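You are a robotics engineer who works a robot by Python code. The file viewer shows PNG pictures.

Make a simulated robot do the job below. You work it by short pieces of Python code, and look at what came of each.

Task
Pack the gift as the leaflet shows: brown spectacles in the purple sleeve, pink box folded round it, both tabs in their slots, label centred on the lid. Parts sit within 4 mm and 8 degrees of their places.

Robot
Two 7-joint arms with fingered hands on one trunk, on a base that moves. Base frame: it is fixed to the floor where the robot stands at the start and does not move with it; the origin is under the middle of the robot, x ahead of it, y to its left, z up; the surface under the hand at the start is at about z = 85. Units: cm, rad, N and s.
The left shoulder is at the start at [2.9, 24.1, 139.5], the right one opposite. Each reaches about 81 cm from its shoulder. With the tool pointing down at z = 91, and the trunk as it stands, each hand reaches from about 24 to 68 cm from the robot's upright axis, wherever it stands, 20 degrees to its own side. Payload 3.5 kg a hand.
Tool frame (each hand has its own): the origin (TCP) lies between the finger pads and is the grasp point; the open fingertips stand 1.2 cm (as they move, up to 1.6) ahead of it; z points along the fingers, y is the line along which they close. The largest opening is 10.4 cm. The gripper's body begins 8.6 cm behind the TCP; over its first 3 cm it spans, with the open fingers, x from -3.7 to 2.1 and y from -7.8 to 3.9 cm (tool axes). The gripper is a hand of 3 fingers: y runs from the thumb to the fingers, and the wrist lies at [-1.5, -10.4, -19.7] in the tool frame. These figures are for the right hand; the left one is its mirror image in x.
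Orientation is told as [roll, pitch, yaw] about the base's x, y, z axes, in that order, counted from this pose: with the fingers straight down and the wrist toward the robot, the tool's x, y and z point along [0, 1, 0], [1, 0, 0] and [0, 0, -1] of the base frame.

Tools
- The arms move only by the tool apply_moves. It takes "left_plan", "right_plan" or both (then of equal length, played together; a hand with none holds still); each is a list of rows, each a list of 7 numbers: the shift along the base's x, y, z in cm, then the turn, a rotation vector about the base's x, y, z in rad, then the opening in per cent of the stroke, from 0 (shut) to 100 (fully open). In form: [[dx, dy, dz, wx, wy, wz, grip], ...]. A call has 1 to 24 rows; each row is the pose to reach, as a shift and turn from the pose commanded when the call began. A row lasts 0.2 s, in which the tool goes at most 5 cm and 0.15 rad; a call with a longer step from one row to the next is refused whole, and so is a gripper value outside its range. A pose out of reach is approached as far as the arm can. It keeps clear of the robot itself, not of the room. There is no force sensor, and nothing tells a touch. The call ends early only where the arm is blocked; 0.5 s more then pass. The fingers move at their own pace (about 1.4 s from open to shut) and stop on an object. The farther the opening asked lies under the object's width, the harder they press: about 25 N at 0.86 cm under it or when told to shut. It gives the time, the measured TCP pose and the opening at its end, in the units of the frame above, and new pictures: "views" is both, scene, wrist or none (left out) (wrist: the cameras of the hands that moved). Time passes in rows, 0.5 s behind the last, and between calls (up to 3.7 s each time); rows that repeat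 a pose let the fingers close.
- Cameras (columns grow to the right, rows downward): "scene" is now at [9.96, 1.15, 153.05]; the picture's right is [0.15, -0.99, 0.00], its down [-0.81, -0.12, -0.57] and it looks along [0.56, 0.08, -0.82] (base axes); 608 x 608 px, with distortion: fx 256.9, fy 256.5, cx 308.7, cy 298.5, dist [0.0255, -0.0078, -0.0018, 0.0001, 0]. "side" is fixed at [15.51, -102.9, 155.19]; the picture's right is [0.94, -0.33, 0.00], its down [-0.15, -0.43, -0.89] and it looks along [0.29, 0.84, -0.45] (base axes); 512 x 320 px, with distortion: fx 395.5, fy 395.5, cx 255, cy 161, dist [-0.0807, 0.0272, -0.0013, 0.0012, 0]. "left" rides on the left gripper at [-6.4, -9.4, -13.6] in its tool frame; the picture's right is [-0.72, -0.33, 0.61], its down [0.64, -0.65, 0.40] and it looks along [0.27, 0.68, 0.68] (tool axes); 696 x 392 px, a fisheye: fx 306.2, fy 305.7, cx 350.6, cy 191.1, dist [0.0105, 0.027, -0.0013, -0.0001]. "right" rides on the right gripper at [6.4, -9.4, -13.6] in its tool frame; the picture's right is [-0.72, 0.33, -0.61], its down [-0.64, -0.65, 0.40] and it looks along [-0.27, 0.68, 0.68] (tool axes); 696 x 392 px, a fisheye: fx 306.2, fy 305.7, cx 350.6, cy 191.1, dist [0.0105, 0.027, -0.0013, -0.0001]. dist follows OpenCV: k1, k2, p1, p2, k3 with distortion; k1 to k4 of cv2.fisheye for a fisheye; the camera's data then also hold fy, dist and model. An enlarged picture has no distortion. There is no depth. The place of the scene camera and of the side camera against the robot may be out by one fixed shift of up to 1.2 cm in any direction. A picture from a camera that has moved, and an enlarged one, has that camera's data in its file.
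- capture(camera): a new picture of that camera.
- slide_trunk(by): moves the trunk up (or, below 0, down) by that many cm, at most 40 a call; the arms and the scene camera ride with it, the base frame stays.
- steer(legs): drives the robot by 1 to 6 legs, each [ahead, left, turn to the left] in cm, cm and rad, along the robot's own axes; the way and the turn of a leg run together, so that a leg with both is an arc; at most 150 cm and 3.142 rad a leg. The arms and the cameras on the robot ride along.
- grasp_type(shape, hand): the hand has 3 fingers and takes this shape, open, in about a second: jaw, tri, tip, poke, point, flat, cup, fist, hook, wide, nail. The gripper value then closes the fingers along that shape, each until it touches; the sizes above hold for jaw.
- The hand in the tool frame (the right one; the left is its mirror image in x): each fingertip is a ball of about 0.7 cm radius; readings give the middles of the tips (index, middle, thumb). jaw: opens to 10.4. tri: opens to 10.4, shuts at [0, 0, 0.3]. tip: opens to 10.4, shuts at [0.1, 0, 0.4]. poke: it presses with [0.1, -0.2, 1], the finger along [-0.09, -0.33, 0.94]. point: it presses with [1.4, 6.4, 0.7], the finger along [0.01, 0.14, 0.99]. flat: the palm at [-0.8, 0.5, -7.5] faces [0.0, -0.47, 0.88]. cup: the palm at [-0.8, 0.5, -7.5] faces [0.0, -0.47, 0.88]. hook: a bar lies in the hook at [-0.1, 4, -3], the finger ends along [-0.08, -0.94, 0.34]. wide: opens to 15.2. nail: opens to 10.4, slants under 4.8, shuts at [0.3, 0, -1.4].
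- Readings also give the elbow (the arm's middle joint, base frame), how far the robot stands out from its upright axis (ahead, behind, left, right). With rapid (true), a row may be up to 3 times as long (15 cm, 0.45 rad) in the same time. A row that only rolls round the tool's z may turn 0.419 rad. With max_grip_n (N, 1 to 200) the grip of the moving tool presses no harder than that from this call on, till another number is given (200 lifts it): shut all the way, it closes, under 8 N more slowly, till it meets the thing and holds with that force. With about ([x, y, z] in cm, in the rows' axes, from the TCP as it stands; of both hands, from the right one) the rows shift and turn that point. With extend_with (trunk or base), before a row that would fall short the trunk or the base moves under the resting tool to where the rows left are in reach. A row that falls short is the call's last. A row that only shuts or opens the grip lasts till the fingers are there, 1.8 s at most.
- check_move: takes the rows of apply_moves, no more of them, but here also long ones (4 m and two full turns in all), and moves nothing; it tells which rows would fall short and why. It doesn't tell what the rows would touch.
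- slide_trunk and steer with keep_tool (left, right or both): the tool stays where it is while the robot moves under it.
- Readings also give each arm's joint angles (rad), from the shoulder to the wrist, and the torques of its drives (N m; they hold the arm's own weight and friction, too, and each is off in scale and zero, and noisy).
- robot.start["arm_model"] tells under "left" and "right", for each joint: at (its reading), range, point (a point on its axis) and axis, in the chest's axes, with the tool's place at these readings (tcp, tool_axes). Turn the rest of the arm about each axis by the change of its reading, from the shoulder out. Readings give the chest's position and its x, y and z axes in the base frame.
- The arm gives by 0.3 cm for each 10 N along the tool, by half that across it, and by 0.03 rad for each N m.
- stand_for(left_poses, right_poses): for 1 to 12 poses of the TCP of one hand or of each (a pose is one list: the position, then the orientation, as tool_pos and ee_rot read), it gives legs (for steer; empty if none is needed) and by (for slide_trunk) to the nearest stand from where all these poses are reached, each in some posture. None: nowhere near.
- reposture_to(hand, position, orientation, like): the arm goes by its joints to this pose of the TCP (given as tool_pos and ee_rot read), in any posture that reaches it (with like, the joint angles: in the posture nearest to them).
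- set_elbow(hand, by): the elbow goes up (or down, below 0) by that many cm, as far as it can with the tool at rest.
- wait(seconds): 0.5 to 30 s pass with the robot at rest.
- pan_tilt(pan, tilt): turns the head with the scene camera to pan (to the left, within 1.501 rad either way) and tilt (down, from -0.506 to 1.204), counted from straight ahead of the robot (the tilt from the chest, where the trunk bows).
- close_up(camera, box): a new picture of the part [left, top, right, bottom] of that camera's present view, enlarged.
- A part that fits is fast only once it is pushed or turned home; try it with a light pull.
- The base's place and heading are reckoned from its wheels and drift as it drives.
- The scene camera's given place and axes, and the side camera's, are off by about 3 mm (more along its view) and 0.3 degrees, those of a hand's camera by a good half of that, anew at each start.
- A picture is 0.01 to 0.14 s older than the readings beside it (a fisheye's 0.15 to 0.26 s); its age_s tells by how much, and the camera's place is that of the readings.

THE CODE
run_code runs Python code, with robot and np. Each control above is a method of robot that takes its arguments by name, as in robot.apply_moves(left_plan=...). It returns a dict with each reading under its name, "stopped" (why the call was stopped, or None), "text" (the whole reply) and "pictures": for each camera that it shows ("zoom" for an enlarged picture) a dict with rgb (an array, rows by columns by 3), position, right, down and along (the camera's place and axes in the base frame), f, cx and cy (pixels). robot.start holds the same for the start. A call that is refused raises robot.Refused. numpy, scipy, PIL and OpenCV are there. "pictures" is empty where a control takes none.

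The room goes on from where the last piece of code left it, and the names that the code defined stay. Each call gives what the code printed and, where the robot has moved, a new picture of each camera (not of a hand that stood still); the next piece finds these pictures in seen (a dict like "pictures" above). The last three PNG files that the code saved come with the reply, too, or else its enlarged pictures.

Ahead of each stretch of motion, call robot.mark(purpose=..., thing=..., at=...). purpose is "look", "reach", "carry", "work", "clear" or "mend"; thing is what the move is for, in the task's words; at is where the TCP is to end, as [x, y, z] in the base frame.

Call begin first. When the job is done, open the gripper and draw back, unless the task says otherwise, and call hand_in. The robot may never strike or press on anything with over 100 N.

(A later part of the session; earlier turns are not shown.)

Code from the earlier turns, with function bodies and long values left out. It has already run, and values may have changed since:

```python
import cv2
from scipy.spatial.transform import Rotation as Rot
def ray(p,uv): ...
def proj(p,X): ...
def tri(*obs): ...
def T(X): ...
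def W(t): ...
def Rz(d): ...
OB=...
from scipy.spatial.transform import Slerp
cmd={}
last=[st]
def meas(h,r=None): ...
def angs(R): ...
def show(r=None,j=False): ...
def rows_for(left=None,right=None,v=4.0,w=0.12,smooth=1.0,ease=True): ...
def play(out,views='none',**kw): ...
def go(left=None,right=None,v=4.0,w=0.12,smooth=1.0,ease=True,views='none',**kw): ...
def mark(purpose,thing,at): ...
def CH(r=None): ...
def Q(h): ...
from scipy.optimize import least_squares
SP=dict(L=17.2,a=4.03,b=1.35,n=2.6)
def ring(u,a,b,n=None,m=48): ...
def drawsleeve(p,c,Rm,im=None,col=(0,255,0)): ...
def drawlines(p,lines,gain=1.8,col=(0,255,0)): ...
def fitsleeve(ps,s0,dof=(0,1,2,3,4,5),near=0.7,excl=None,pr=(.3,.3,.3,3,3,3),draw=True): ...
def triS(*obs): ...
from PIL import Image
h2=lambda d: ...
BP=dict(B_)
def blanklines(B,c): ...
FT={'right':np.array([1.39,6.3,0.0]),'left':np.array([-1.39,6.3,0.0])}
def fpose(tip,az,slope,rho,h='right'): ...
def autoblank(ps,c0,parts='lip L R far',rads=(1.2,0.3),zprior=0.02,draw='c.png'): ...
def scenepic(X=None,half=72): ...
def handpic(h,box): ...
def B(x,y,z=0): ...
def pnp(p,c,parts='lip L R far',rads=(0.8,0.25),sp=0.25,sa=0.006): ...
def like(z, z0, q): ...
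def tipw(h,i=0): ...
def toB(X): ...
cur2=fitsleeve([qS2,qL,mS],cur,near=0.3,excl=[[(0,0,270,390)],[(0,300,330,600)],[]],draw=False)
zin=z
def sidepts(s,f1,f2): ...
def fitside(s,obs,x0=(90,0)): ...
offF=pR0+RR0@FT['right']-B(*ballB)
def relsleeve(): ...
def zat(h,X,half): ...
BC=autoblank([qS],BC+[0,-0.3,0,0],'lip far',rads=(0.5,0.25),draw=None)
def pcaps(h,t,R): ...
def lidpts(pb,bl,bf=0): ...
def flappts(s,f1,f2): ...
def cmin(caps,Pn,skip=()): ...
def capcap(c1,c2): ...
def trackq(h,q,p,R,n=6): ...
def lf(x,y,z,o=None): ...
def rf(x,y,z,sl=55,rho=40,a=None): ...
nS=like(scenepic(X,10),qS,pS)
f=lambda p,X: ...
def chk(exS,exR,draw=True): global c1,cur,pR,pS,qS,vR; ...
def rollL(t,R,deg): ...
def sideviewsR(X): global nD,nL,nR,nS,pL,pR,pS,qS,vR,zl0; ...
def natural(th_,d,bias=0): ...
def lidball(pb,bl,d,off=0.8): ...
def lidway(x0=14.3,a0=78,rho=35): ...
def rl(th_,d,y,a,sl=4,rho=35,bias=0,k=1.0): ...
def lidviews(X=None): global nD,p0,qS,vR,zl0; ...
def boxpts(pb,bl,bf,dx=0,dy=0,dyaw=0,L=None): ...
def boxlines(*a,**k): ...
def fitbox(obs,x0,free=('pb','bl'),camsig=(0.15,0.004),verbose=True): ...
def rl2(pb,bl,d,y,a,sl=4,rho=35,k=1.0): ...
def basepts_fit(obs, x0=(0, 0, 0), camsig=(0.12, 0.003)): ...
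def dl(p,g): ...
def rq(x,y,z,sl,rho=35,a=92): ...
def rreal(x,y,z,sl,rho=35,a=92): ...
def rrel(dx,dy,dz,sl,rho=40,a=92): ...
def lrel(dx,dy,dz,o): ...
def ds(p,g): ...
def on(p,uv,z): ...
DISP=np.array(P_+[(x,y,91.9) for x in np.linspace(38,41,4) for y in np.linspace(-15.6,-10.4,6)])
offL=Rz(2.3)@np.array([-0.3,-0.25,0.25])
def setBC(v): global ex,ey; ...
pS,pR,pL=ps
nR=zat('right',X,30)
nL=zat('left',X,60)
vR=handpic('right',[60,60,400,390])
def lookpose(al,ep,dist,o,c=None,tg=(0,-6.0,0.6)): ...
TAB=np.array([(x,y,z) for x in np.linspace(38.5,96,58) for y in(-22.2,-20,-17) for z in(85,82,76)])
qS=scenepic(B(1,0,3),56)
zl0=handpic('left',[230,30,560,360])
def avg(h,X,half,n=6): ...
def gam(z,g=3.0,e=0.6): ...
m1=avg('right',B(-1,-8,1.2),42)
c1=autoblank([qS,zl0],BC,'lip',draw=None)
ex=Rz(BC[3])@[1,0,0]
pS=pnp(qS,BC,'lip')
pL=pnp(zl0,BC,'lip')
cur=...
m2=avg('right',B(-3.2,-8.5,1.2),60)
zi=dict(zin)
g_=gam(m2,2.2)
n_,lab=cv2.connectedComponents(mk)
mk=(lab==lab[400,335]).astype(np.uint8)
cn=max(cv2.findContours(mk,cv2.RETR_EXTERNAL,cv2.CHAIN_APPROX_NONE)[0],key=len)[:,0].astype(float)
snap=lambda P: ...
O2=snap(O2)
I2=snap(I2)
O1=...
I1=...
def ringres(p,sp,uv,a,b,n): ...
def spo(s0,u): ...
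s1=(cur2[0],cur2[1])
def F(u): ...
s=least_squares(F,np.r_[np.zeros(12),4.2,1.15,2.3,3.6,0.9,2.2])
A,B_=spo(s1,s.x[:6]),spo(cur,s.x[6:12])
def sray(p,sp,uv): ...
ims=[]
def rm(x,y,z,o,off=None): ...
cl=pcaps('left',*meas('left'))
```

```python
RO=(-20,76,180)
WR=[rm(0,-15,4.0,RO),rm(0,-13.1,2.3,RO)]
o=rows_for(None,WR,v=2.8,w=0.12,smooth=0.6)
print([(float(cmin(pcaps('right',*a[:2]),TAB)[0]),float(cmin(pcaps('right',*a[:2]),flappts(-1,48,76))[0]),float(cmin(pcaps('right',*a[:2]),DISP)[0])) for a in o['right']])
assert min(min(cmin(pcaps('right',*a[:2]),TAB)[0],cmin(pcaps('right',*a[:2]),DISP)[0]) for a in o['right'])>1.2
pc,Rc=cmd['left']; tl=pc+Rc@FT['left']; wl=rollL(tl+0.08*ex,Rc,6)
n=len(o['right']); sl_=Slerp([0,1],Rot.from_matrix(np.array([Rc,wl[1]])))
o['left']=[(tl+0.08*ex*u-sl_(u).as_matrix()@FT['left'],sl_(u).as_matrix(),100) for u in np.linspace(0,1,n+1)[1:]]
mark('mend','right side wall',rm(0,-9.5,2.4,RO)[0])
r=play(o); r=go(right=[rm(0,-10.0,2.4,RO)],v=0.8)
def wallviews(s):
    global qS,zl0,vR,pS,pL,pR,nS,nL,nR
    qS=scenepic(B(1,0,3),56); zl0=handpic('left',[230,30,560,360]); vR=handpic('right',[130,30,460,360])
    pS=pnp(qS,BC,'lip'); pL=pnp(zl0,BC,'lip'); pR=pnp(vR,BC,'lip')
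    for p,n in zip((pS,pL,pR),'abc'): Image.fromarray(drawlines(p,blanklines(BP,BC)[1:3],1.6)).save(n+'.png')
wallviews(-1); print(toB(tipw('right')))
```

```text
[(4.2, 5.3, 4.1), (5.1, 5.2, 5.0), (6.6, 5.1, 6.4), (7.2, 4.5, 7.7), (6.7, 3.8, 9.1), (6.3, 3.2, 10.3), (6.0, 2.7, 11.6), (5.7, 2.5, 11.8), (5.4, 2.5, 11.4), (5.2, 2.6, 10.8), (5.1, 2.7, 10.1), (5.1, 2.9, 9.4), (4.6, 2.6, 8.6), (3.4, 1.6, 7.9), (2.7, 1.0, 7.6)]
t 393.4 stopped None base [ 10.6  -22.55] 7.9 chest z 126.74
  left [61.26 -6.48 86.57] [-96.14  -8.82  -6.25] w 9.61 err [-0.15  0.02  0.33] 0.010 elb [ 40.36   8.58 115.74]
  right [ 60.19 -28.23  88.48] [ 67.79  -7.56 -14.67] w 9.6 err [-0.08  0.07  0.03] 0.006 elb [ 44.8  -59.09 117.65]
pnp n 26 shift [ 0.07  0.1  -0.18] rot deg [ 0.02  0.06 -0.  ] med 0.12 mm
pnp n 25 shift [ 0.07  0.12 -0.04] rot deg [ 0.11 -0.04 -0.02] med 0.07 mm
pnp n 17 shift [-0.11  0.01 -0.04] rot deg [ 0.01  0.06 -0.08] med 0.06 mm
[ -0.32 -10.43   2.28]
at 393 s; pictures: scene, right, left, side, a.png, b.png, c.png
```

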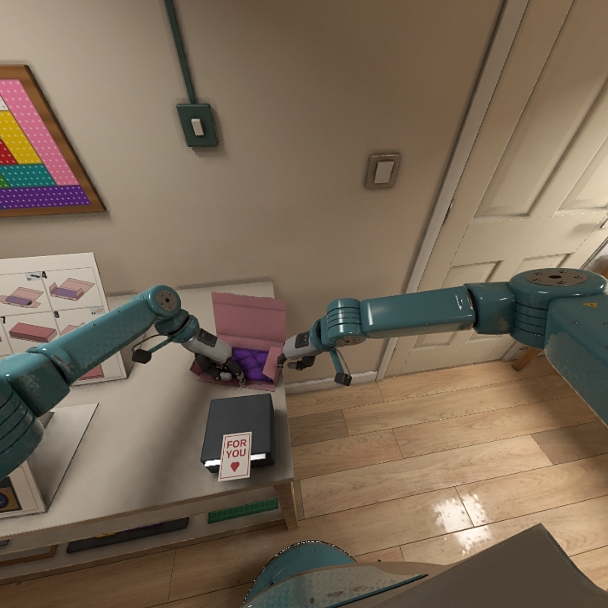

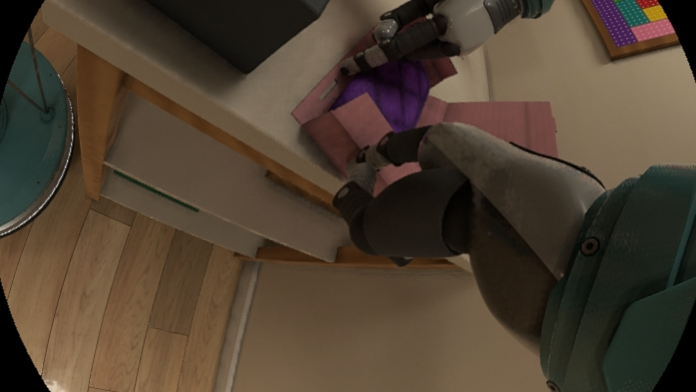

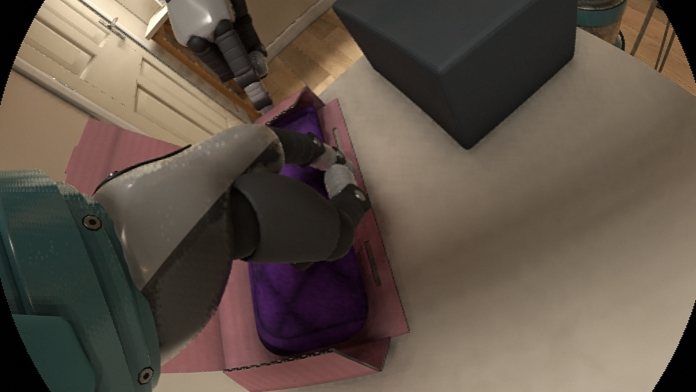

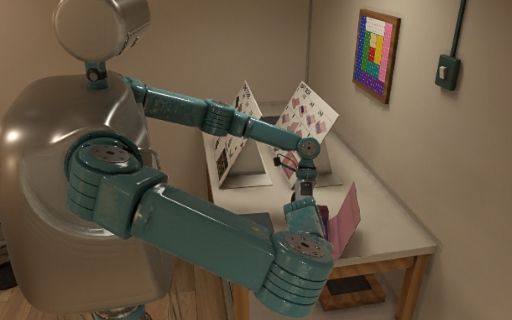

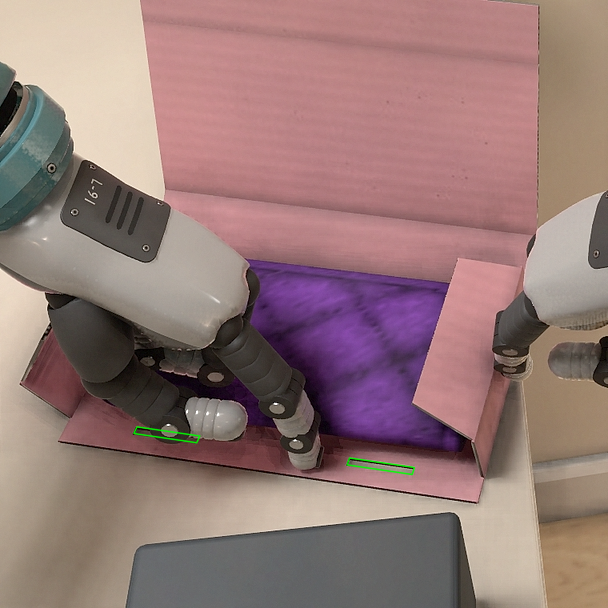

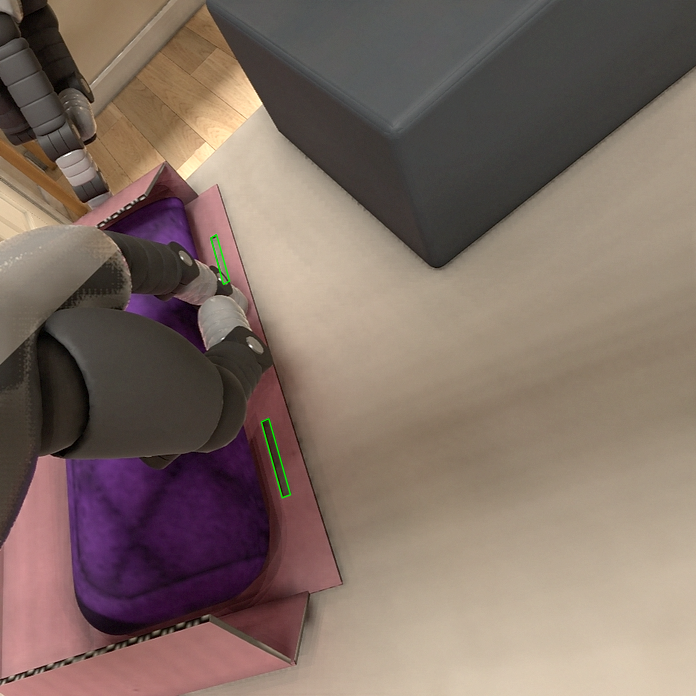

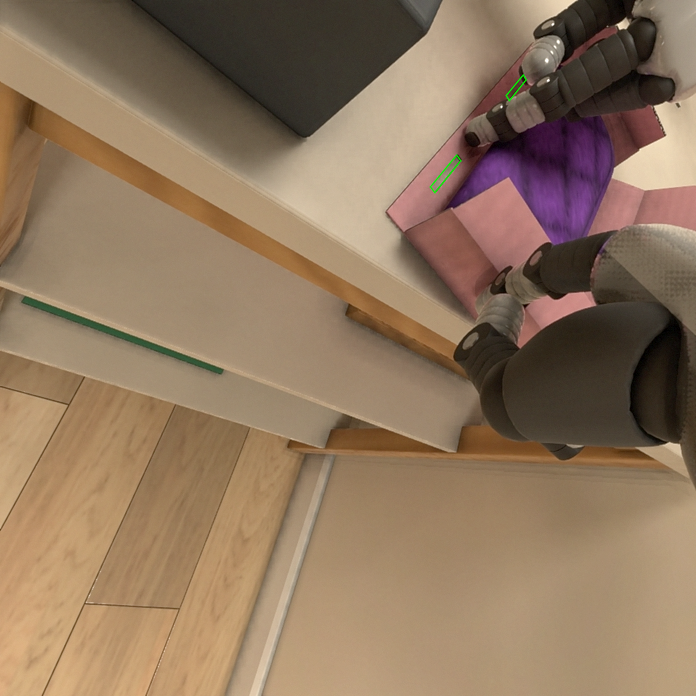

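```python
u=fitside(-1,[(pS,{'2f':(413,403),'1f':(472,440),'2b':(457,259)},1),(pL,{'1f':(166,163)},1),(pR,{'2f':(507,178),'1f':(451,209)},1)],(90,70))
cur=fitsleeve([pS,pL],cur,dof=(0,1,5),near=0.5,excl=[[(0,225,265,500),(200,330,330,480),(410,250,530,440)],[(0,190,275,475),(60,612,220,696)]],draw=False); relsleeve()
dy=2.55*(np.sin(np.radians(112-90))-np.sin(np.radians(u[0]-90))); print(dy); assert 0<dy<1.4
r=go(right=[rm(0,-10.0+dy,2.4,RO)],v=0.4,smooth=0)
wallviews(-1)
```

```text
wall 95.5 flap 61.2 res px 3.2
sleeve centre [ 64.82 -11.81  86.15] mouth [ 62.01 -20.31  86.15] yaw -108.3 elev 0.0 roll 0.0 res 0.70 mm [58, 64]
sleeve rel [-0.1   0.37  1.19] yaw 0.2
0.7105634430832212
t 394.3 stopped None base [ 10.6  -22.55] 7.9 chest z 126.74
  left [61.28 -6.47 86.59] [-96.02  -8.65  -6.19] w 0.0 err [-0.13  0.02  0.35] 0.013 elb [ 40.36   8.58 115.74]
  right [ 60.32 -27.55  88.61] [ 67.9   -7.56 -14.78] w 9.6 err [-0.17  0.08  0.16] 0.005 elb [ 44.79 -58.5  117.53]
pnp n 26 shift [ 0.09  0.1  -0.2 ] rot deg [ 0.01  0.06 -0.01] med 0.13 mm
pnp n 24 shift [ 0.07  0.12 -0.03] rot deg [ 0.11 -0.04 -0.02] med 0.07 mm
pnp n 16 shift [-0.17  0.03 -0.04] rot deg [ 0.04  0.08 -0.14] med 0.08 mm
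at 394 s; pictures: scene, right, left, side, a.png, b.png, c.png
```

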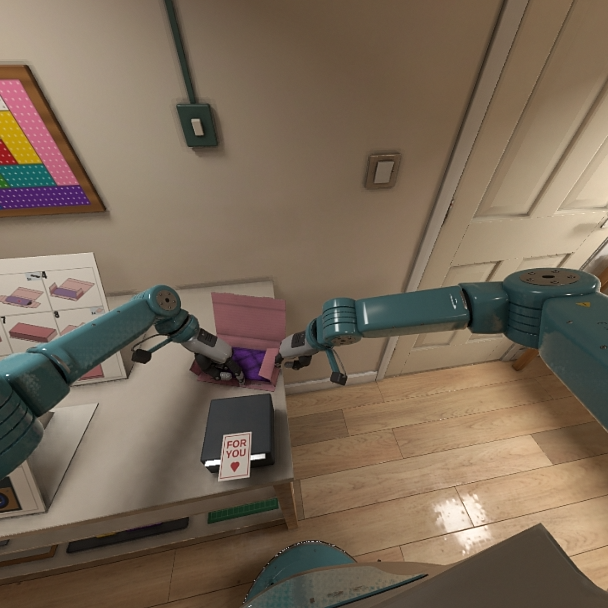

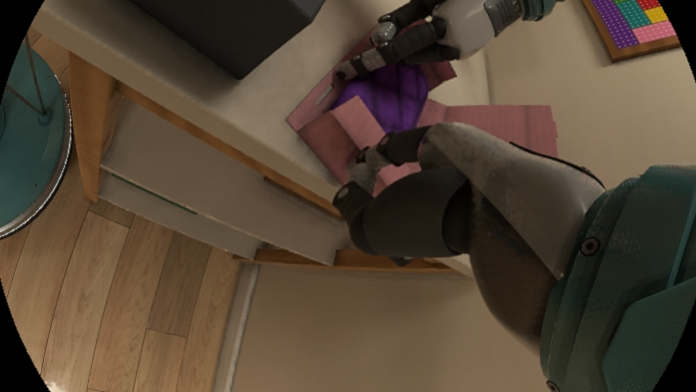

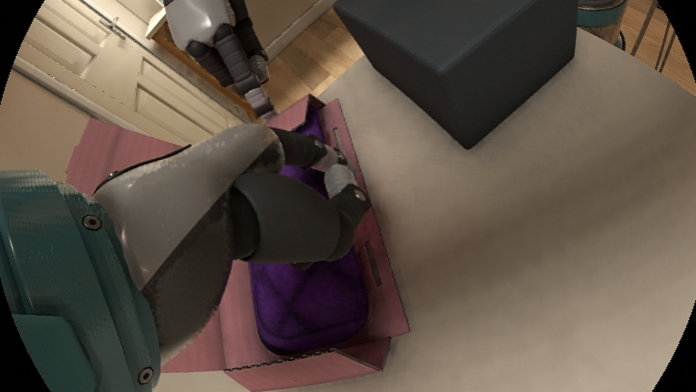

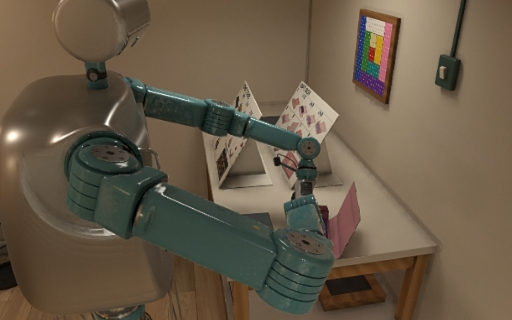

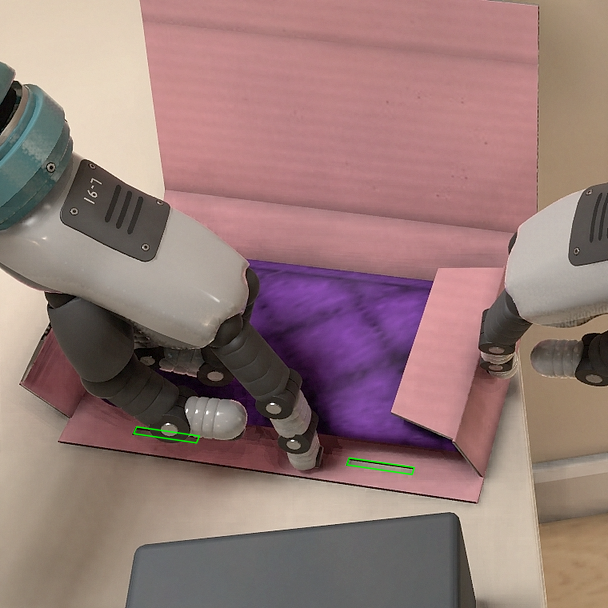

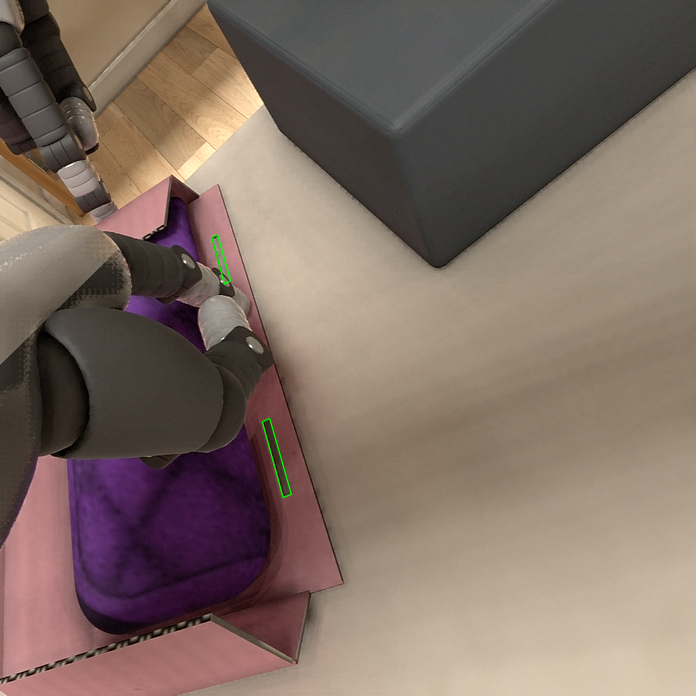

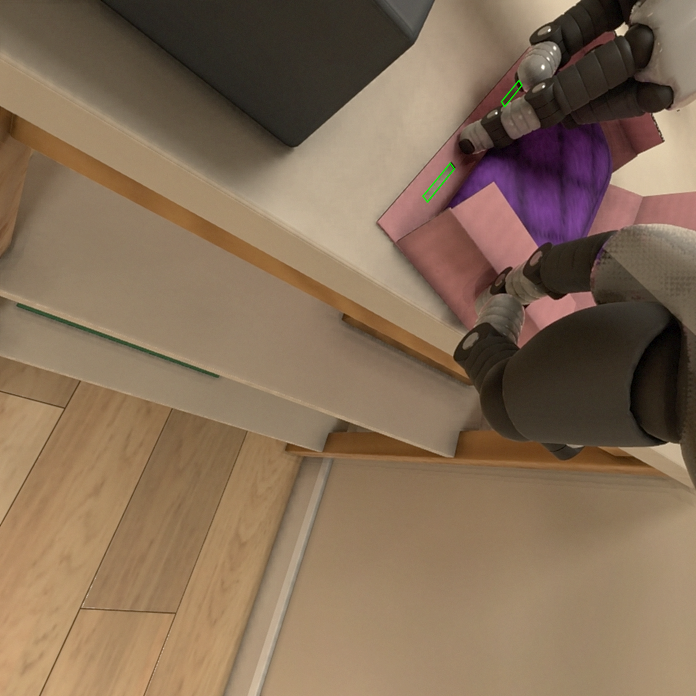

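```python
u=fitside(-1,[(pS,{'2f':(392,412),'1f':(454,440),'2b':(438,268)},1),(pL,{'1f':(172,177),'2f':(166,225)},1),(pR,{'2f':(493,182),'1f':(451,209)},1)],(110,60))
r=robot.wait(seconds=4.0); last[0]=r; cp,ca=CH()
LW=(35,68,0)
pc,Rc=cmd['left']
WL=[(pc-0.35*ex+[0,0,1.5],Rc,100),lf(-6.0,3,6.8,(10,80,0)),lf(-5,11.5,7,(28,70,0)),lf(-1.5,13.3,4.2,LW),lf(-1,12.9,2.35,LW)]
WR=[rm(0,-11.6,2.6,RO),rm(-1.5,-12.2,7.0,RO),rm(-5,-6,7.6,RO),rm(-5.5,-1.0,4.4,RO),rm(-5.45,-0.5,1.5,RO)]
o=rows_for(WL,WR,v=2.6,w=0.11,smooth=0.6); q=Q('left'); q2=Q('right')
for a,b in zip(o['left'],o['right']):
    cl=pcaps('left',a[0]-offL,a[1]); cr=pcaps('right',b[0]-offF,b[1]); q,e,mg,pts,tn=trackq('left',q,a[0],a[1],1)
    print(toB(a[0]-offL+a[1]@FT['left']).round(1),cmin(cl,DISP)[0],cmin(cl,flappts(1,53,66))[0],'cone',cmin([('f',pts[3],pts[5],6.5)],OB['cone'])[0],'gift',cmin(cl+[('w',pts[5],pts[5],7)],OB['gift'])[0],'%.2f'%e,'| R',toB(b[0]-offF+b[1]@FT['right']).round(1),cmin(cr,DISP)[0],cmin(cr,flappts(-1,66,61))[0],capcap(cl,cr)[0])
```

```text
wall 112.3 flap 60.2 res px 5.0
[-4.9 -1.7  0.7] 6.4 3.4 cone 9.3 gift 11.4 0.00 | R [ -0.  -10.    2.5] 7.4 -0.4 6.5
[-5.2 -1.4  1.7] 6.1 4.0 cone 8.3 gift 11.8 0.00 | R [ -0.1 -11.1   2.9] 7.3 -0.4 7.9
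[-5.4 -0.4  3. ] 5.8 4.4 cone 6.8 gift 12.6 0.00 | R [ -0.4 -11.7   3.8] 7.3 0.8 9.4
[-5.6  0.8  4.3] 5.5 4.7 cone 6.0 gift 14.0 0.00 | R [ -0.8 -11.9   5. ] 7.2 1.5 10.7
[-5.8  2.   5.7] 5.7 5.6 cone 5.7 gift 15.7 0.00 | R [ -1.2 -12.    6.1] 7.3 2.2 11.9
[-5.8  3.7  6.6] 6.5 6.0 cone 5.7 gift 17.1 0.00 | R [ -1.8 -11.5   6.9] 7.0 2.3 12.6
[-5.6  5.8  6.8] 7.9 4.2 cone 5.4 gift 16.2 0.00 | R [ -2.7 -10.1   7.2] 6.2 1.6 12.8
[-5.3  8.2  6.9] 9.2 2.3 cone 5.0 gift 14.4 0.00 | R [-3.7 -8.3  7.4] 5.1 1.6 12.9
[-4.9 10.5  6.8] 10.7 1.4 cone 4.6 gift 12.8 0.00 | R [-4.6 -6.5  7.4] 4.6 2.6 12.9
[-4.  11.9  6.2] 12.0 1.4 cone 4.3 gift 11.4 0.00 | R [-5.1 -4.6  6.7] 3.9 4.0 12.1
[-2.7 12.7  5.1] 12.8 1.6 cone 4.0 gift 10.3 0.00 | R [-5.3 -2.7  5.4] 3.3 3.7 10.8
[-1.6 13.1  3.9] 13.0 1.3 cone 3.8 gift 9.7 0.00 | R [-5.4 -1.2  3.8] 3.0 3.1 9.7
[-1.2 13.   2.9] 12.8 0.8 cone 3.7 gift 9.5 0.00 | R [-5.5 -0.7  2.3] 2.2 2.5 9.1
[-1.  12.9  2.3] 12.6 0.6 cone 3.7 gift 9.5 0.00 | R [-5.5 -0.5  1.5] 1.9 2.3 8.9
at 398 s; pictures: scene, left, side
```

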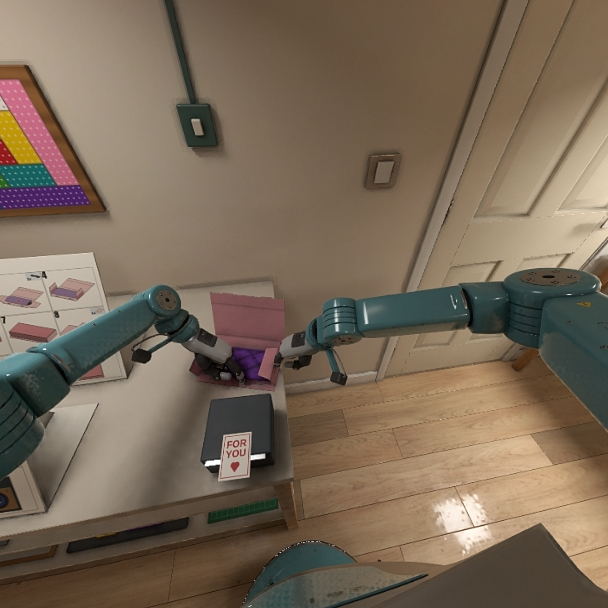

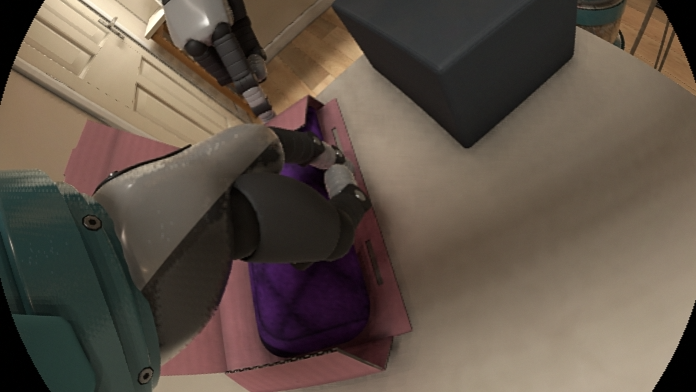

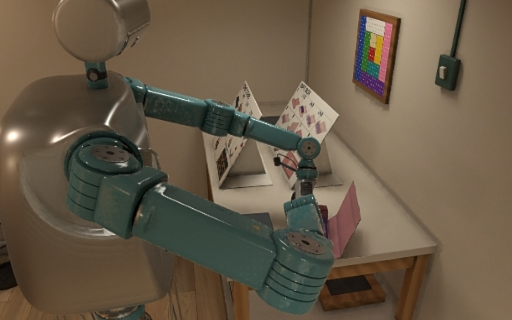

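```python
mark('mend','left side wall',WL[-1][0])
o1=rows_for(None,[rm(0,-12.0,2.6,RO)],v=0.9,smooth=0); o1['left']=[(cmd['left'][0],cmd['left'][1],100)]*len(o1['right'])
sv=dict(cmd); cmd['right']=o1['right'][-1][:2]
WR[0]=rm(-0.3,-12.5,4.0,RO); o2=rows_for(WL,WR,v=2.6,w=0.11,smooth=0.6); cmd.update(sv)
r=play({h:o1[h]+o2[h] for h in('left','right')}); show()
wallviews(1); Xr=tipw('right'); print(toB(Xr),toB(tipw('left')))
```

```text
t 402.6 stopped None base [ 10.6  -22.55] 7.9 chest z 126.77
  left [64.72  5.89 88.95] [-51.96  -7.62  22.75] w 0.01 err [-0.14  0.14  0.04] 0.003 elb [ 33.21  23.02 117.69]
  right [ 58.05 -17.44  87.57] [ 67.9   -7.68 -14.73] w 9.6 err [-0.06  0.12  0.02] 0.003 elb [ 46.94 -49.63 115.25]
pnp n 26 shift [ 0.02  0.15 -0.23] rot deg [ 0.39  0.15 -0.83] med 0.13 mm
pnp n 18 shift [0.19 0.09 0.08] rot deg [ 0.26 -0.2  -0.22] med 0.09 mm
pnp n 24 shift [-0.28  0.06 -0.14] rot deg [ 0.33  0.09 -1.05] med 0.13 mm
[-5.75 -0.8   1.54] [-1.35 12.65  2.61]
at 403 s; pictures: scene, right, left, side, a.png, b.png, c.png
```

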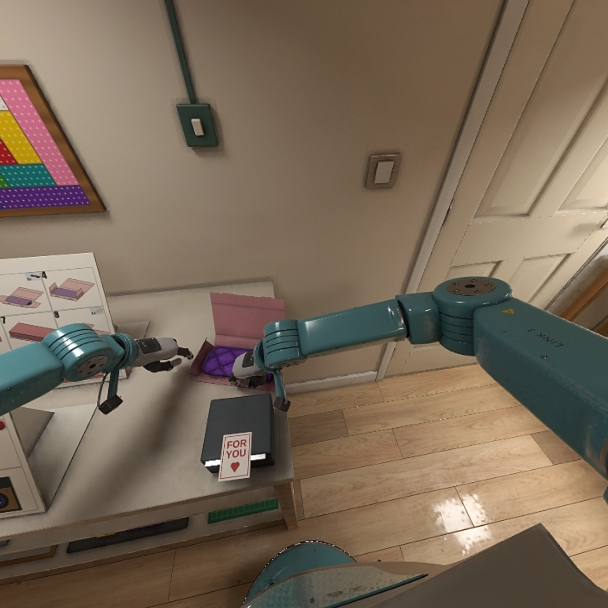

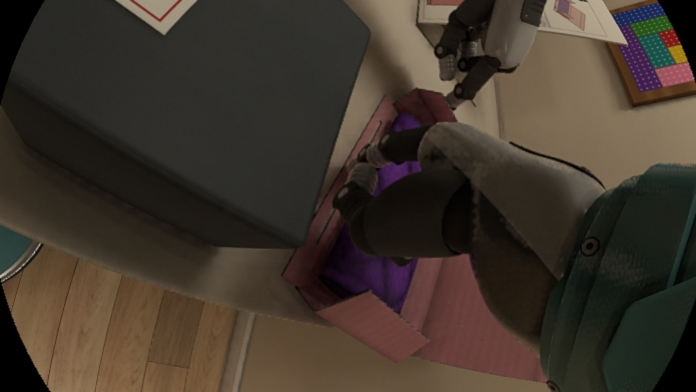

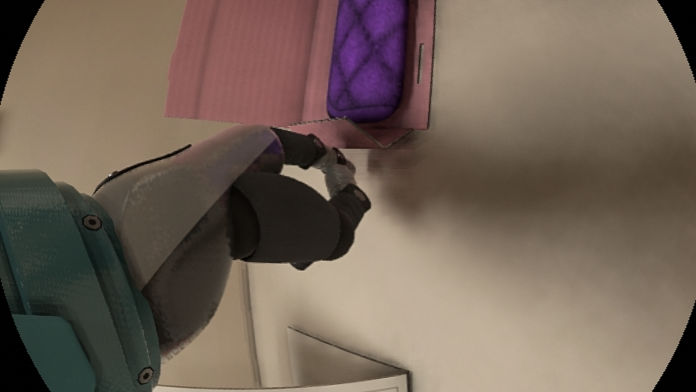

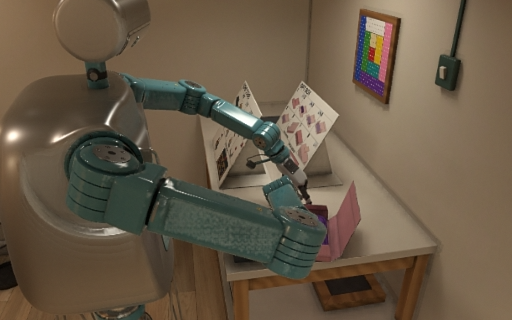

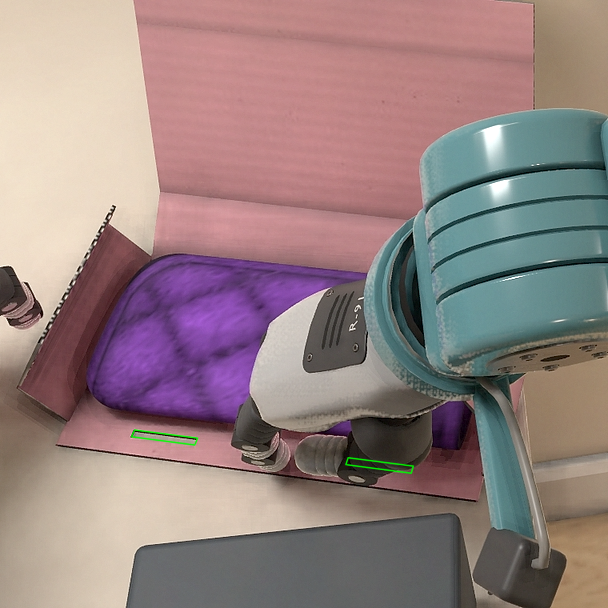

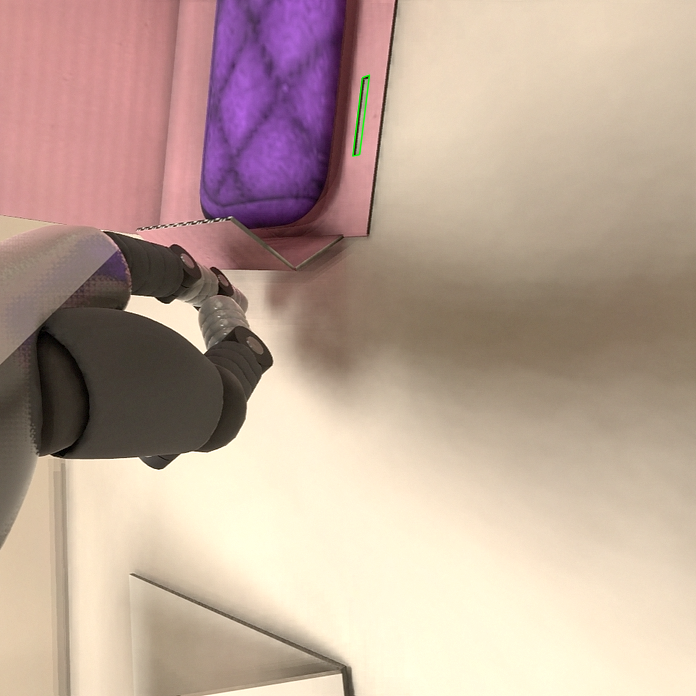

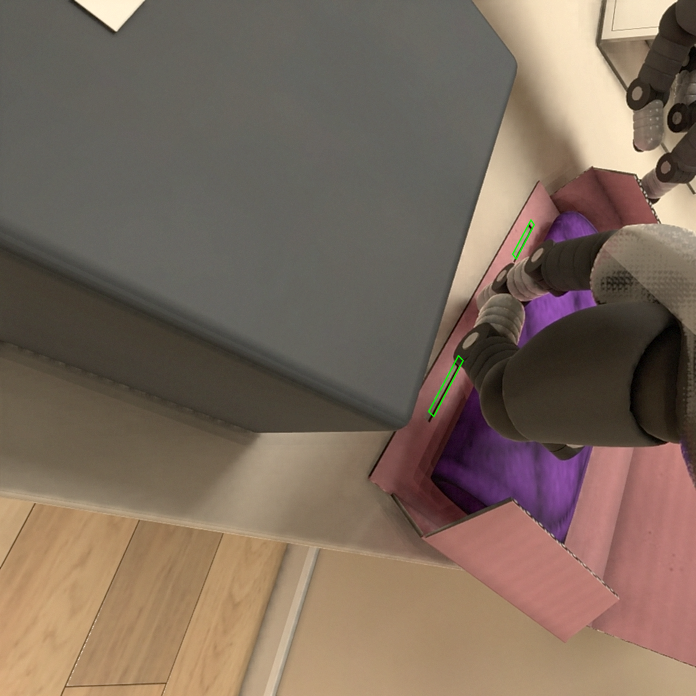

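```python
c1=autoblank([qS,zl0,vR],BC,'lip',draw=None); BC[:]=[c1[0],c1[1],84.96,c1[3]]; ex=Rz(BC[3])@[1,0,0]; ey=Rz(BC[3])@[0,1,0]
pS=pnp(qS,BC,'lip'); pL=pnp(zl0,BC,'lip'); pR=pnp(vR,BC,'lip')
u=fitside(-1,[(pR,{'2f':(513,499),'1f':(424,539),'2b':(618,598),'1b':(567,641)},1)],(65,60)); print(toB(sidepts(-1,*u)['2b']))
u=fitside(1,[(pL,{'2f':(230,218),'1f':(297,269),'2b':(137,229)},1),(pS,{'2b':(113,207),'1f':(18,389)},1)],(55,60))
Xb,res=tri((pS,(276,455)),(pR,(492,304))); print('ball',toB(T(Xb)),res,toB(Xr))
pr,Rr=cmd['right']; dx=-5.3-(toB(Xr)[0]+0.15)
mark('mend','left side wall',lf(-1,9.9,2.35,LW)[0])
r=go(right=[(pr+dx*ex+[0,0,-0.4],Rr,100),(pr+dx*ex+[0,0,-1.15],Rr,100)],v=0.45,smooth=0.3)
r=go(left=[lf(-1,9.95,2.35,LW)],v=0.7)
wallviews(1); show(j=True)
```

```text
blank [ 64.87 -12.3   84.95 -17.35] n [26, 18, 24] med res 0.24 mm
pnp n 25 shift [ 0.01 -0.05 -0.01] rot deg [-0.18  0.02  0.04] med 0.10 mm
pnp n 18 shift [ 0.07 -0.03  0.07] rot deg [-0.15 -0.03  0.16] med 0.11 mm
pnp n 24 shift [-0.04 -0.03 -0.03] rot deg [ 0.03  0.01 -0.1 ] med 0.12 mm
wall 65.3 flap 64.5 res px 2.6
[ 3.88 -9.05  4.87]
wall 57.4 flap 62.0 res px 1.6
ball [-5.59 -0.78  1.23] [0.05 0.05] [-5.86 -0.62  1.54]
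t 404.2 stopped None base [ 10.6  -22.55] 7.9 chest z 126.85
  left [64.56  5.83 88.89] [-51.96  -7.62  22.75] w 0.01 err [-0.29  0.09 -0.02] 0.003 elb [ 32.92  22.82 117.63]
  right [ 58.34 -17.29  86.94] [ 68.36  -6.25 -14.44] w 9.6 err [-0.16  0.41  0.54] 0.028 elb [ 46.91 -50.29 115.4 ]
t 406.1 stopped None base [ 10.6  -22.55] 7.9 chest z 126.59
  left [63.72  3.07 89.06] [-51.85  -7.73  22.92] w 9.59 err [-0.08  0.18  0.15] 0.006 elb [ 33.41  22.45 117.48]
  right [ 58.58 -17.27  86.88] [ 68.13  -6.3  -14.67] w 0.0 err [0.08 0.42 0.48] 0.026 elb [ 46.96 -50.04 115.14]
pnp n 13 shift [ 0.02 -0.01  0.01] rot deg [-0.11 -0.02  0.22] med 0.18 mm
pnp n 18 shift [-0.11 -0.15 -0.05] rot deg [-0.31  0.13  0.18] med 0.13 mm
pnp n 15 shift [-0.05  0.02 -0.03] rot deg [0.   0.04 0.02] med 0.23 mm
t 406.1 stopped None base [ 10.6  -22.55] 7.9 chest z 126.59
  left [63.72  3.07 89.06] [-51.85  -7.73  22.92] w 9.59 err [-0.08  0.18  0.15] 0.006 elb [ 33.41  22.45 117.48]
     q [ 1.29  0.69 -1.62  1.58  0.89 -0.75 -0.06] tq [12.25  0.75  6.08  1.96  0.15  0.67 -0.01] tips [[-1.44, 6.18, -0.01], [1.07, -0.63, -5.8], [-1.65, 3.2, -2.64]]
  right [ 58.58 -17.27  86.88] [ 68.13  -6.3  -14.67] w 0.0 err [0.08 0.42 0.48] 0.026 elb [ 46.96 -50.04 115.14]
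     q [ 1.26  0.38 -1.71  1.63  0.73 -0.9   0.39] tq [ 8.56 -0.35  2.22  0.51  0.17 -0.34 -0.12] tips [[1.31, 6.37, 0.01], [-1.04, -0.73, -5.68], [1.69, 3.15, -2.64]]
at 406 s; pictures: scene, right, left, side, a.png, b.png, c.png
```

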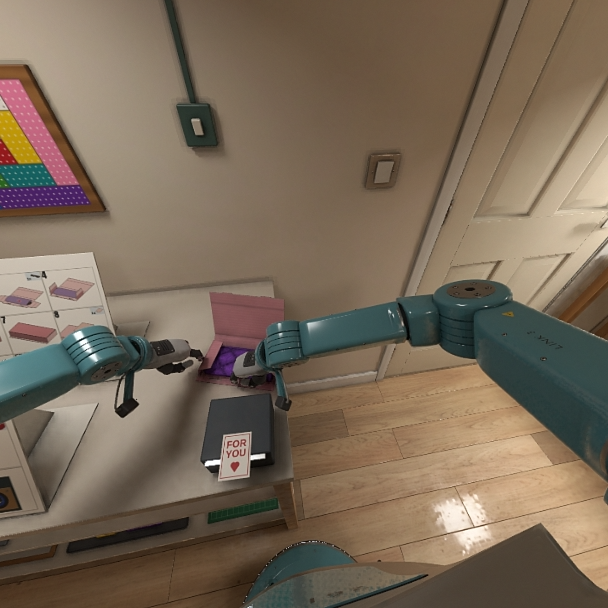

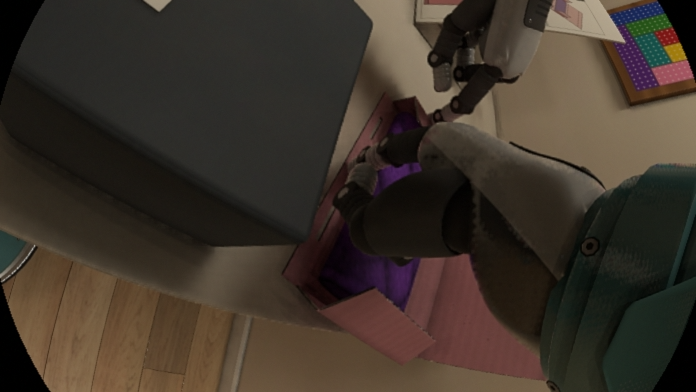

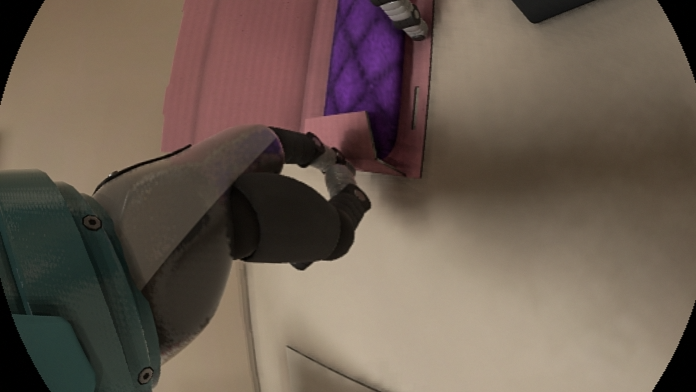

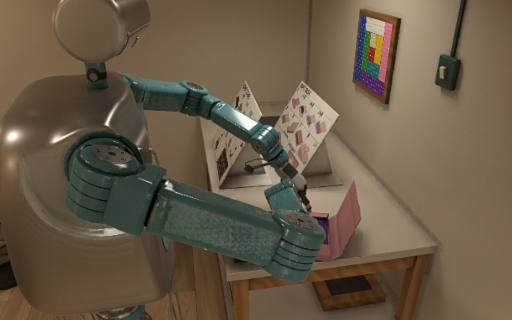

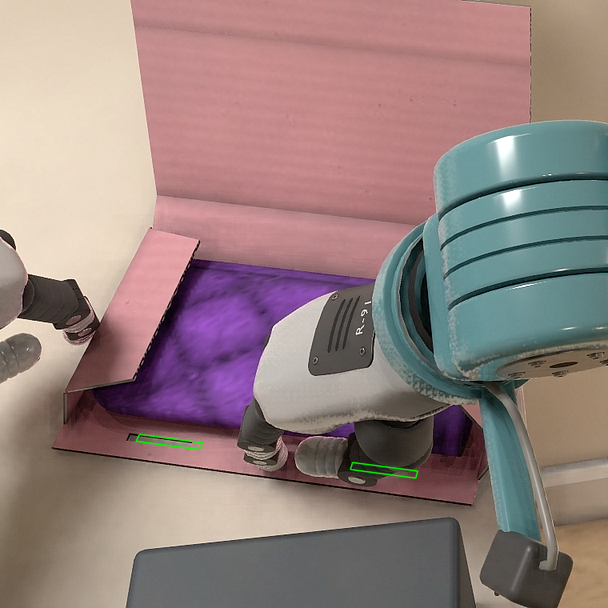

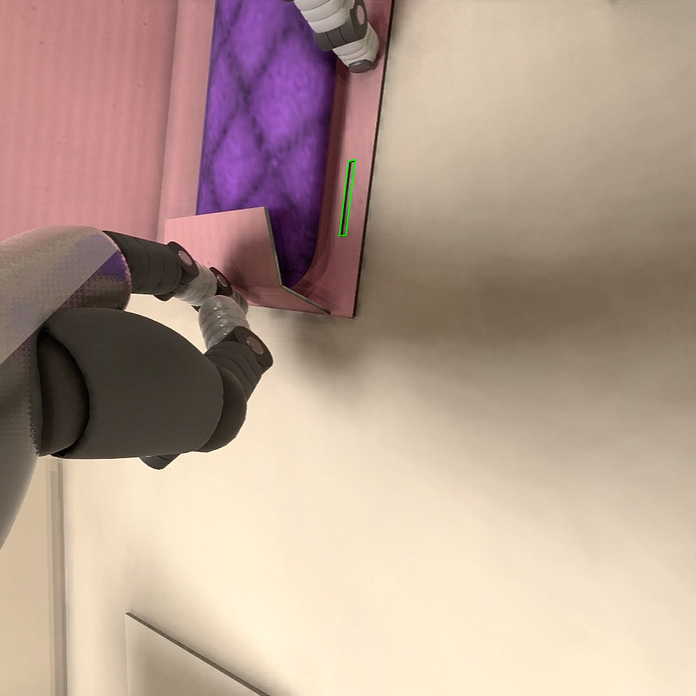

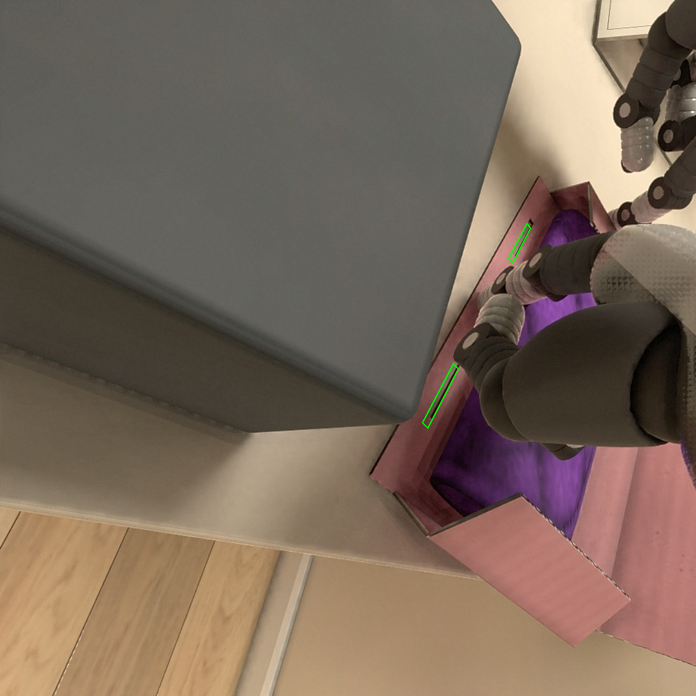

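```python
def refit(dy0=0,dx0=0,dyaw=0,ps=None):
    global ex,ey,pS,pL,pR
    c0=BC.copy(); c0[:3]+=dy0*ey+dx0*ex; c0[3]+=dyaw
    c1=autoblank(ps or [qS,zl0,vR],c0,'lip',rads=(0.6,0.25),draw=None); BC[:]=[c1[0],c1[1],84.96,c1[3]]; ex=Rz(BC[3])@[1,0,0]; ey=Rz(BC[3])@[0,1,0]
    pS=pnp(qS,BC,'lip',rads=(0.5,0.25)); pL=pnp(zl0,BC,'lip',rads=(0.5,0.25)); pR=pnp(vR,BC,'lip',rads=(0.5,0.25))
refit(0.33)
u=fitside(1,[(pL,{'2f':(266,208),'1f':(281,287),'2b':(165,218)},1),(pS,{'2b':(199,240),'1f':(66,392),'2f':(134,380),'1b':(152,229)},1),(pR,{'1f':(587,183)},1)],(100,60))
def ideal3(g=1.9):
    ideal=(B(0,-8.95,1.16),Rz(BC[3]-90))
    z1=like(scenepic(B(-2,5,1),22),qS,pS); z2=like(zat('left',B(-1.5,5.5,1),65),zl0,pL); z3=like(zat('right',B(-1.5,-7.5,1),65),vR,pR)
    for p,n in zip((z1,z2,z3),'abc'):
        q=dict(p); q['rgb']=drawlines(p,blanklines(BP,BC)[:3],g,(0,255,255)); Image.fromarray(drawsleeve(q,*ideal)).save(n+'.png')
ideal3()
cur=fitsleeve([pS,pL,pR],(B(-0.1,-8.6,1.19),Rz(BC[3]-90)),dof=(0,1,5),near=0.5,excl=[[(60,220,205,392),(235,265,608,455)],[(280,0,400,75),(160,200,286,292)],[(470,215,696,465),(430,490,640,650)]],draw=False); relsleeve()
```

```text
blank [ 65.   -12.    84.96 -17.72] n [16, 15, 16] med res 0.25 mm
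pnp n 16 shift [ 0.01 -0.01  0.  ] rot deg [-0.02 -0.01  0.03] med 0.16 mm
pnp n 14 shift [ 0.02  0.1  -0.01] rot deg [-0.02  0.02  0.13] med 0.09 mm
pnp n 14 shift [-0.01 -0.03 -0.01] rot deg [-0.07  0.02  0.08] med 0.17 mm
wall 107.0 flap 61.4 res px 2.2
sleeve centre [ 64.91 -11.88  86.15] mouth [ 62.32 -20.44  86.15] yaw -106.9 elev 0.0 roll 0.0 res 0.91 mm [46, 83, 32]
sleeve rel [-0.12  0.09  1.19] yaw 0.9
at 406 s; pictures: a.png, b.png, c.png
```

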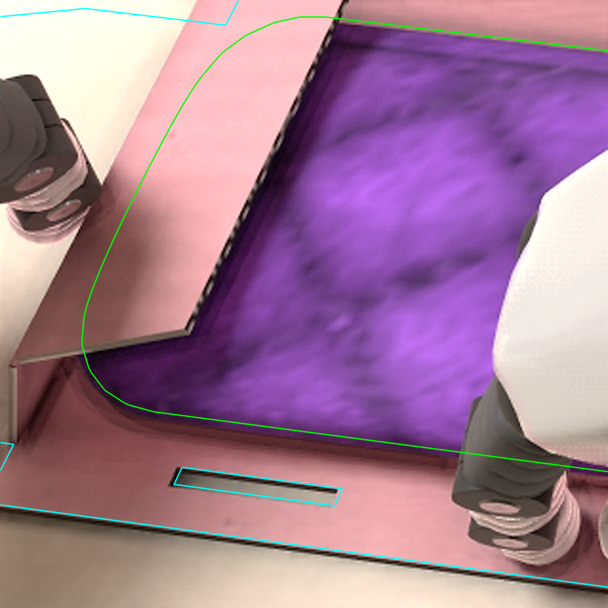

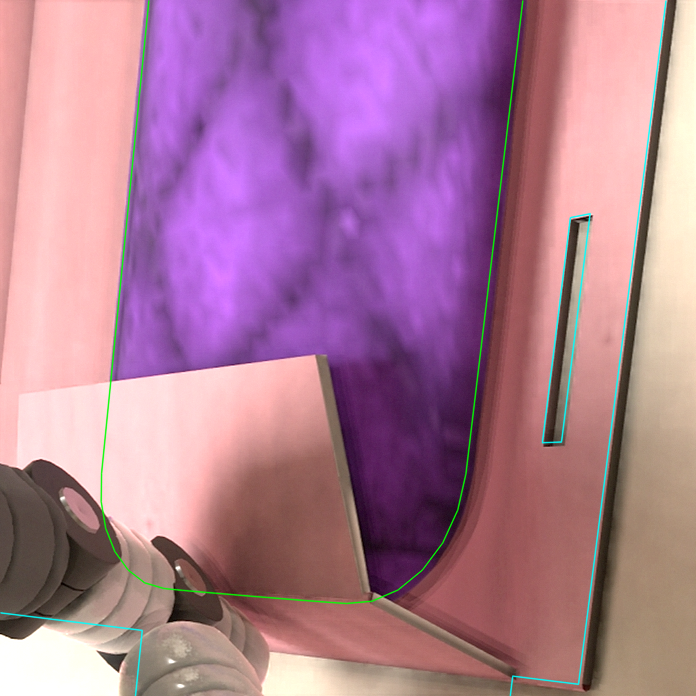

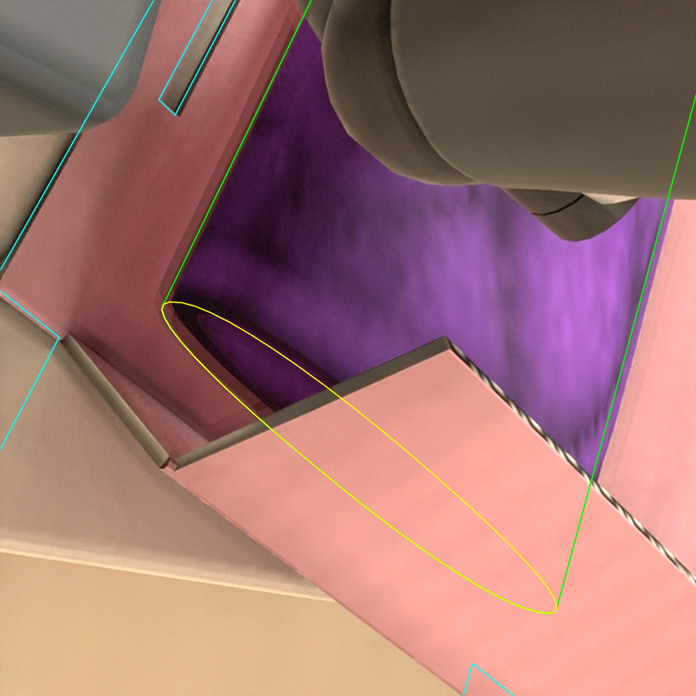

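```python
pc,Rc=cmd['left']
r=play({'left':[(pc-0.06*ey,Rc,100),(pc-0.12*ey,Rc,100)]})
r=robot.wait(seconds=3.5); last[0]=r; cp,ca=CH(); show()
res=[]; FL3=np.vstack([flappts(1,64,62),flappts(1,52,100)])
SLV=np.array([B(x,y,1.16+1.15*(1-abs(x/4.3)**2.3)**(1/2.3)) for x in np.linspace(-4.29,4.29,25) for y in np.linspace(-8.9,8.5,19)])
for yp in(0.5,2.5,5,7.5):
 for a_ in(-35,-20,-5,10):
  for sl in(35,45,55):
    for rho in(0,15):
        p,R=fpose(B(-5.35,yp,0.72),a_,sl,rho,'left'); c=pcaps('left',p,R)
        d_=cmin(c,DISP); f_=cmin(c,FL3); tb=min(min(a[2],b[2])-r_-85 for n,a,b,r_ in c if n!='index')
        if d_[0]<0.6 or f_[0]<0.5 or tb<1.0: continue
        mx=120
        for th_ in range(132,180,3):
            if cmin(c,lidpts(82,th_-82,5))[0]<0.3: break
            mx=th_
        q,e,mg,pts,tn=trackq('left',Q('left'),p,R,4); cc=cmin([('f',pts[3],pts[5],6.5)]+c,OB['cone'])[0]
        if cc>2.5 and e<0.05: res.append((mx,yp,a_,sl,rho,float(d_[0]),float(f_[0]),round(float(tb),1),float(cc),round(float(mg),2),round(tn)))
res.sort(reverse=True)
for x in res[:22]: print(x)
```

```text
t 410.5 stopped None base [ 10.6  -22.55] 7.9 chest z 126.59
  left [63.67  3.1  89.06] [-51.91  -7.62  22.75] w 9.59 err [-0.1   0.32  0.15] 0.003 elb [ 33.56  22.32 117.61]
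  right [ 58.56 -17.19  86.86] [ 68.07  -6.36 -14.67] w 9.61 err [0.05 0.5  0.46] 0.025 elb [ 46.96 -50.04 115.14]
(165, 7.5, 10, 35, 0, 1.9, 1.7, 1.3, 6.9, 0.72, 41)
(162, 5, -5, 35, 0, 1.2, 3.2, 1.3, 4.2, 0.84, 52)
(159, 7.5, 10, 45, 0, 3.0, 1.7, 1.7, 5.8, 0.75, 34)
(159, 7.5, 10, 35, 15, 1.7, 1.7, 1.9, 7.0, 0.71, 50)
(159, 7.5, -5, 35, 15, 3.4, 1.7, 1.9, 2.9, 0.63, 62)
(159, 5, 10, 45, 0, 1.0, 3.2, 1.7, 7.6, 0.71, 34)
(159, 5, -5, 45, 0, 2.0, 2.5, 1.7, 3.8, 0.67, 46)
(159, 5, -5, 35, 15, 1.0, 3.1, 1.9, 5.0, 0.7, 62)
(156, 7.5, 10, 45, 15, 3.0, 1.7, 2.3, 5.7, 0.75, 45)
(156, 5, 10, 45, 15, 1.1, 3.0, 2.3, 7.5, 0.75, 45)
(156, 5, -5, 45, 15, 2.0, 2.3, 2.3, 4.5, 0.47, 58)
(153, 7.5, 10, 55, 0, 4.4, 1.7, 2.1, 4.6, 0.81, 28)
(153, 5, 10, 55, 0, 2.6, 2.4, 2.1, 6.4, 0.79, 28)
(153, 5, -5, 55, 0, 3.2, 1.7, 2.1, 3.2, 0.66, 42)
(153, 2.5, 10, 55, 0, 1.6, 4.1, 2.1, 8.0, 0.75, 28)
(153, 2.5, -5, 55, 0, 1.9, 2.7, 2.1, 5.1, 0.65, 42)
(153, 0.5, 10, 55, 0, 1.2, 5.3, 2.1, 9.1, 0.72, 28)
(153, 0.5, -5, 55, 0, 1.4, 3.9, 2.1, 6.4, 0.68, 42)
(150, 7.5, 10, 55, 15, 4.4, 1.2, 2.6, 4.3, 0.72, 41)
(150, 5, 10, 55, 15, 2.8, 2.2, 2.6, 6.1, 0.73, 41)
(150, 5, -5, 55, 15, 3.2, 1.4, 2.6, 3.7, 0.77, 55)
(150, 2.5, 10, 55, 15, 2.0, 3.3, 2.6, 7.7, 0.74, 41)
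at 410 s; pictures: scene, right, side
```

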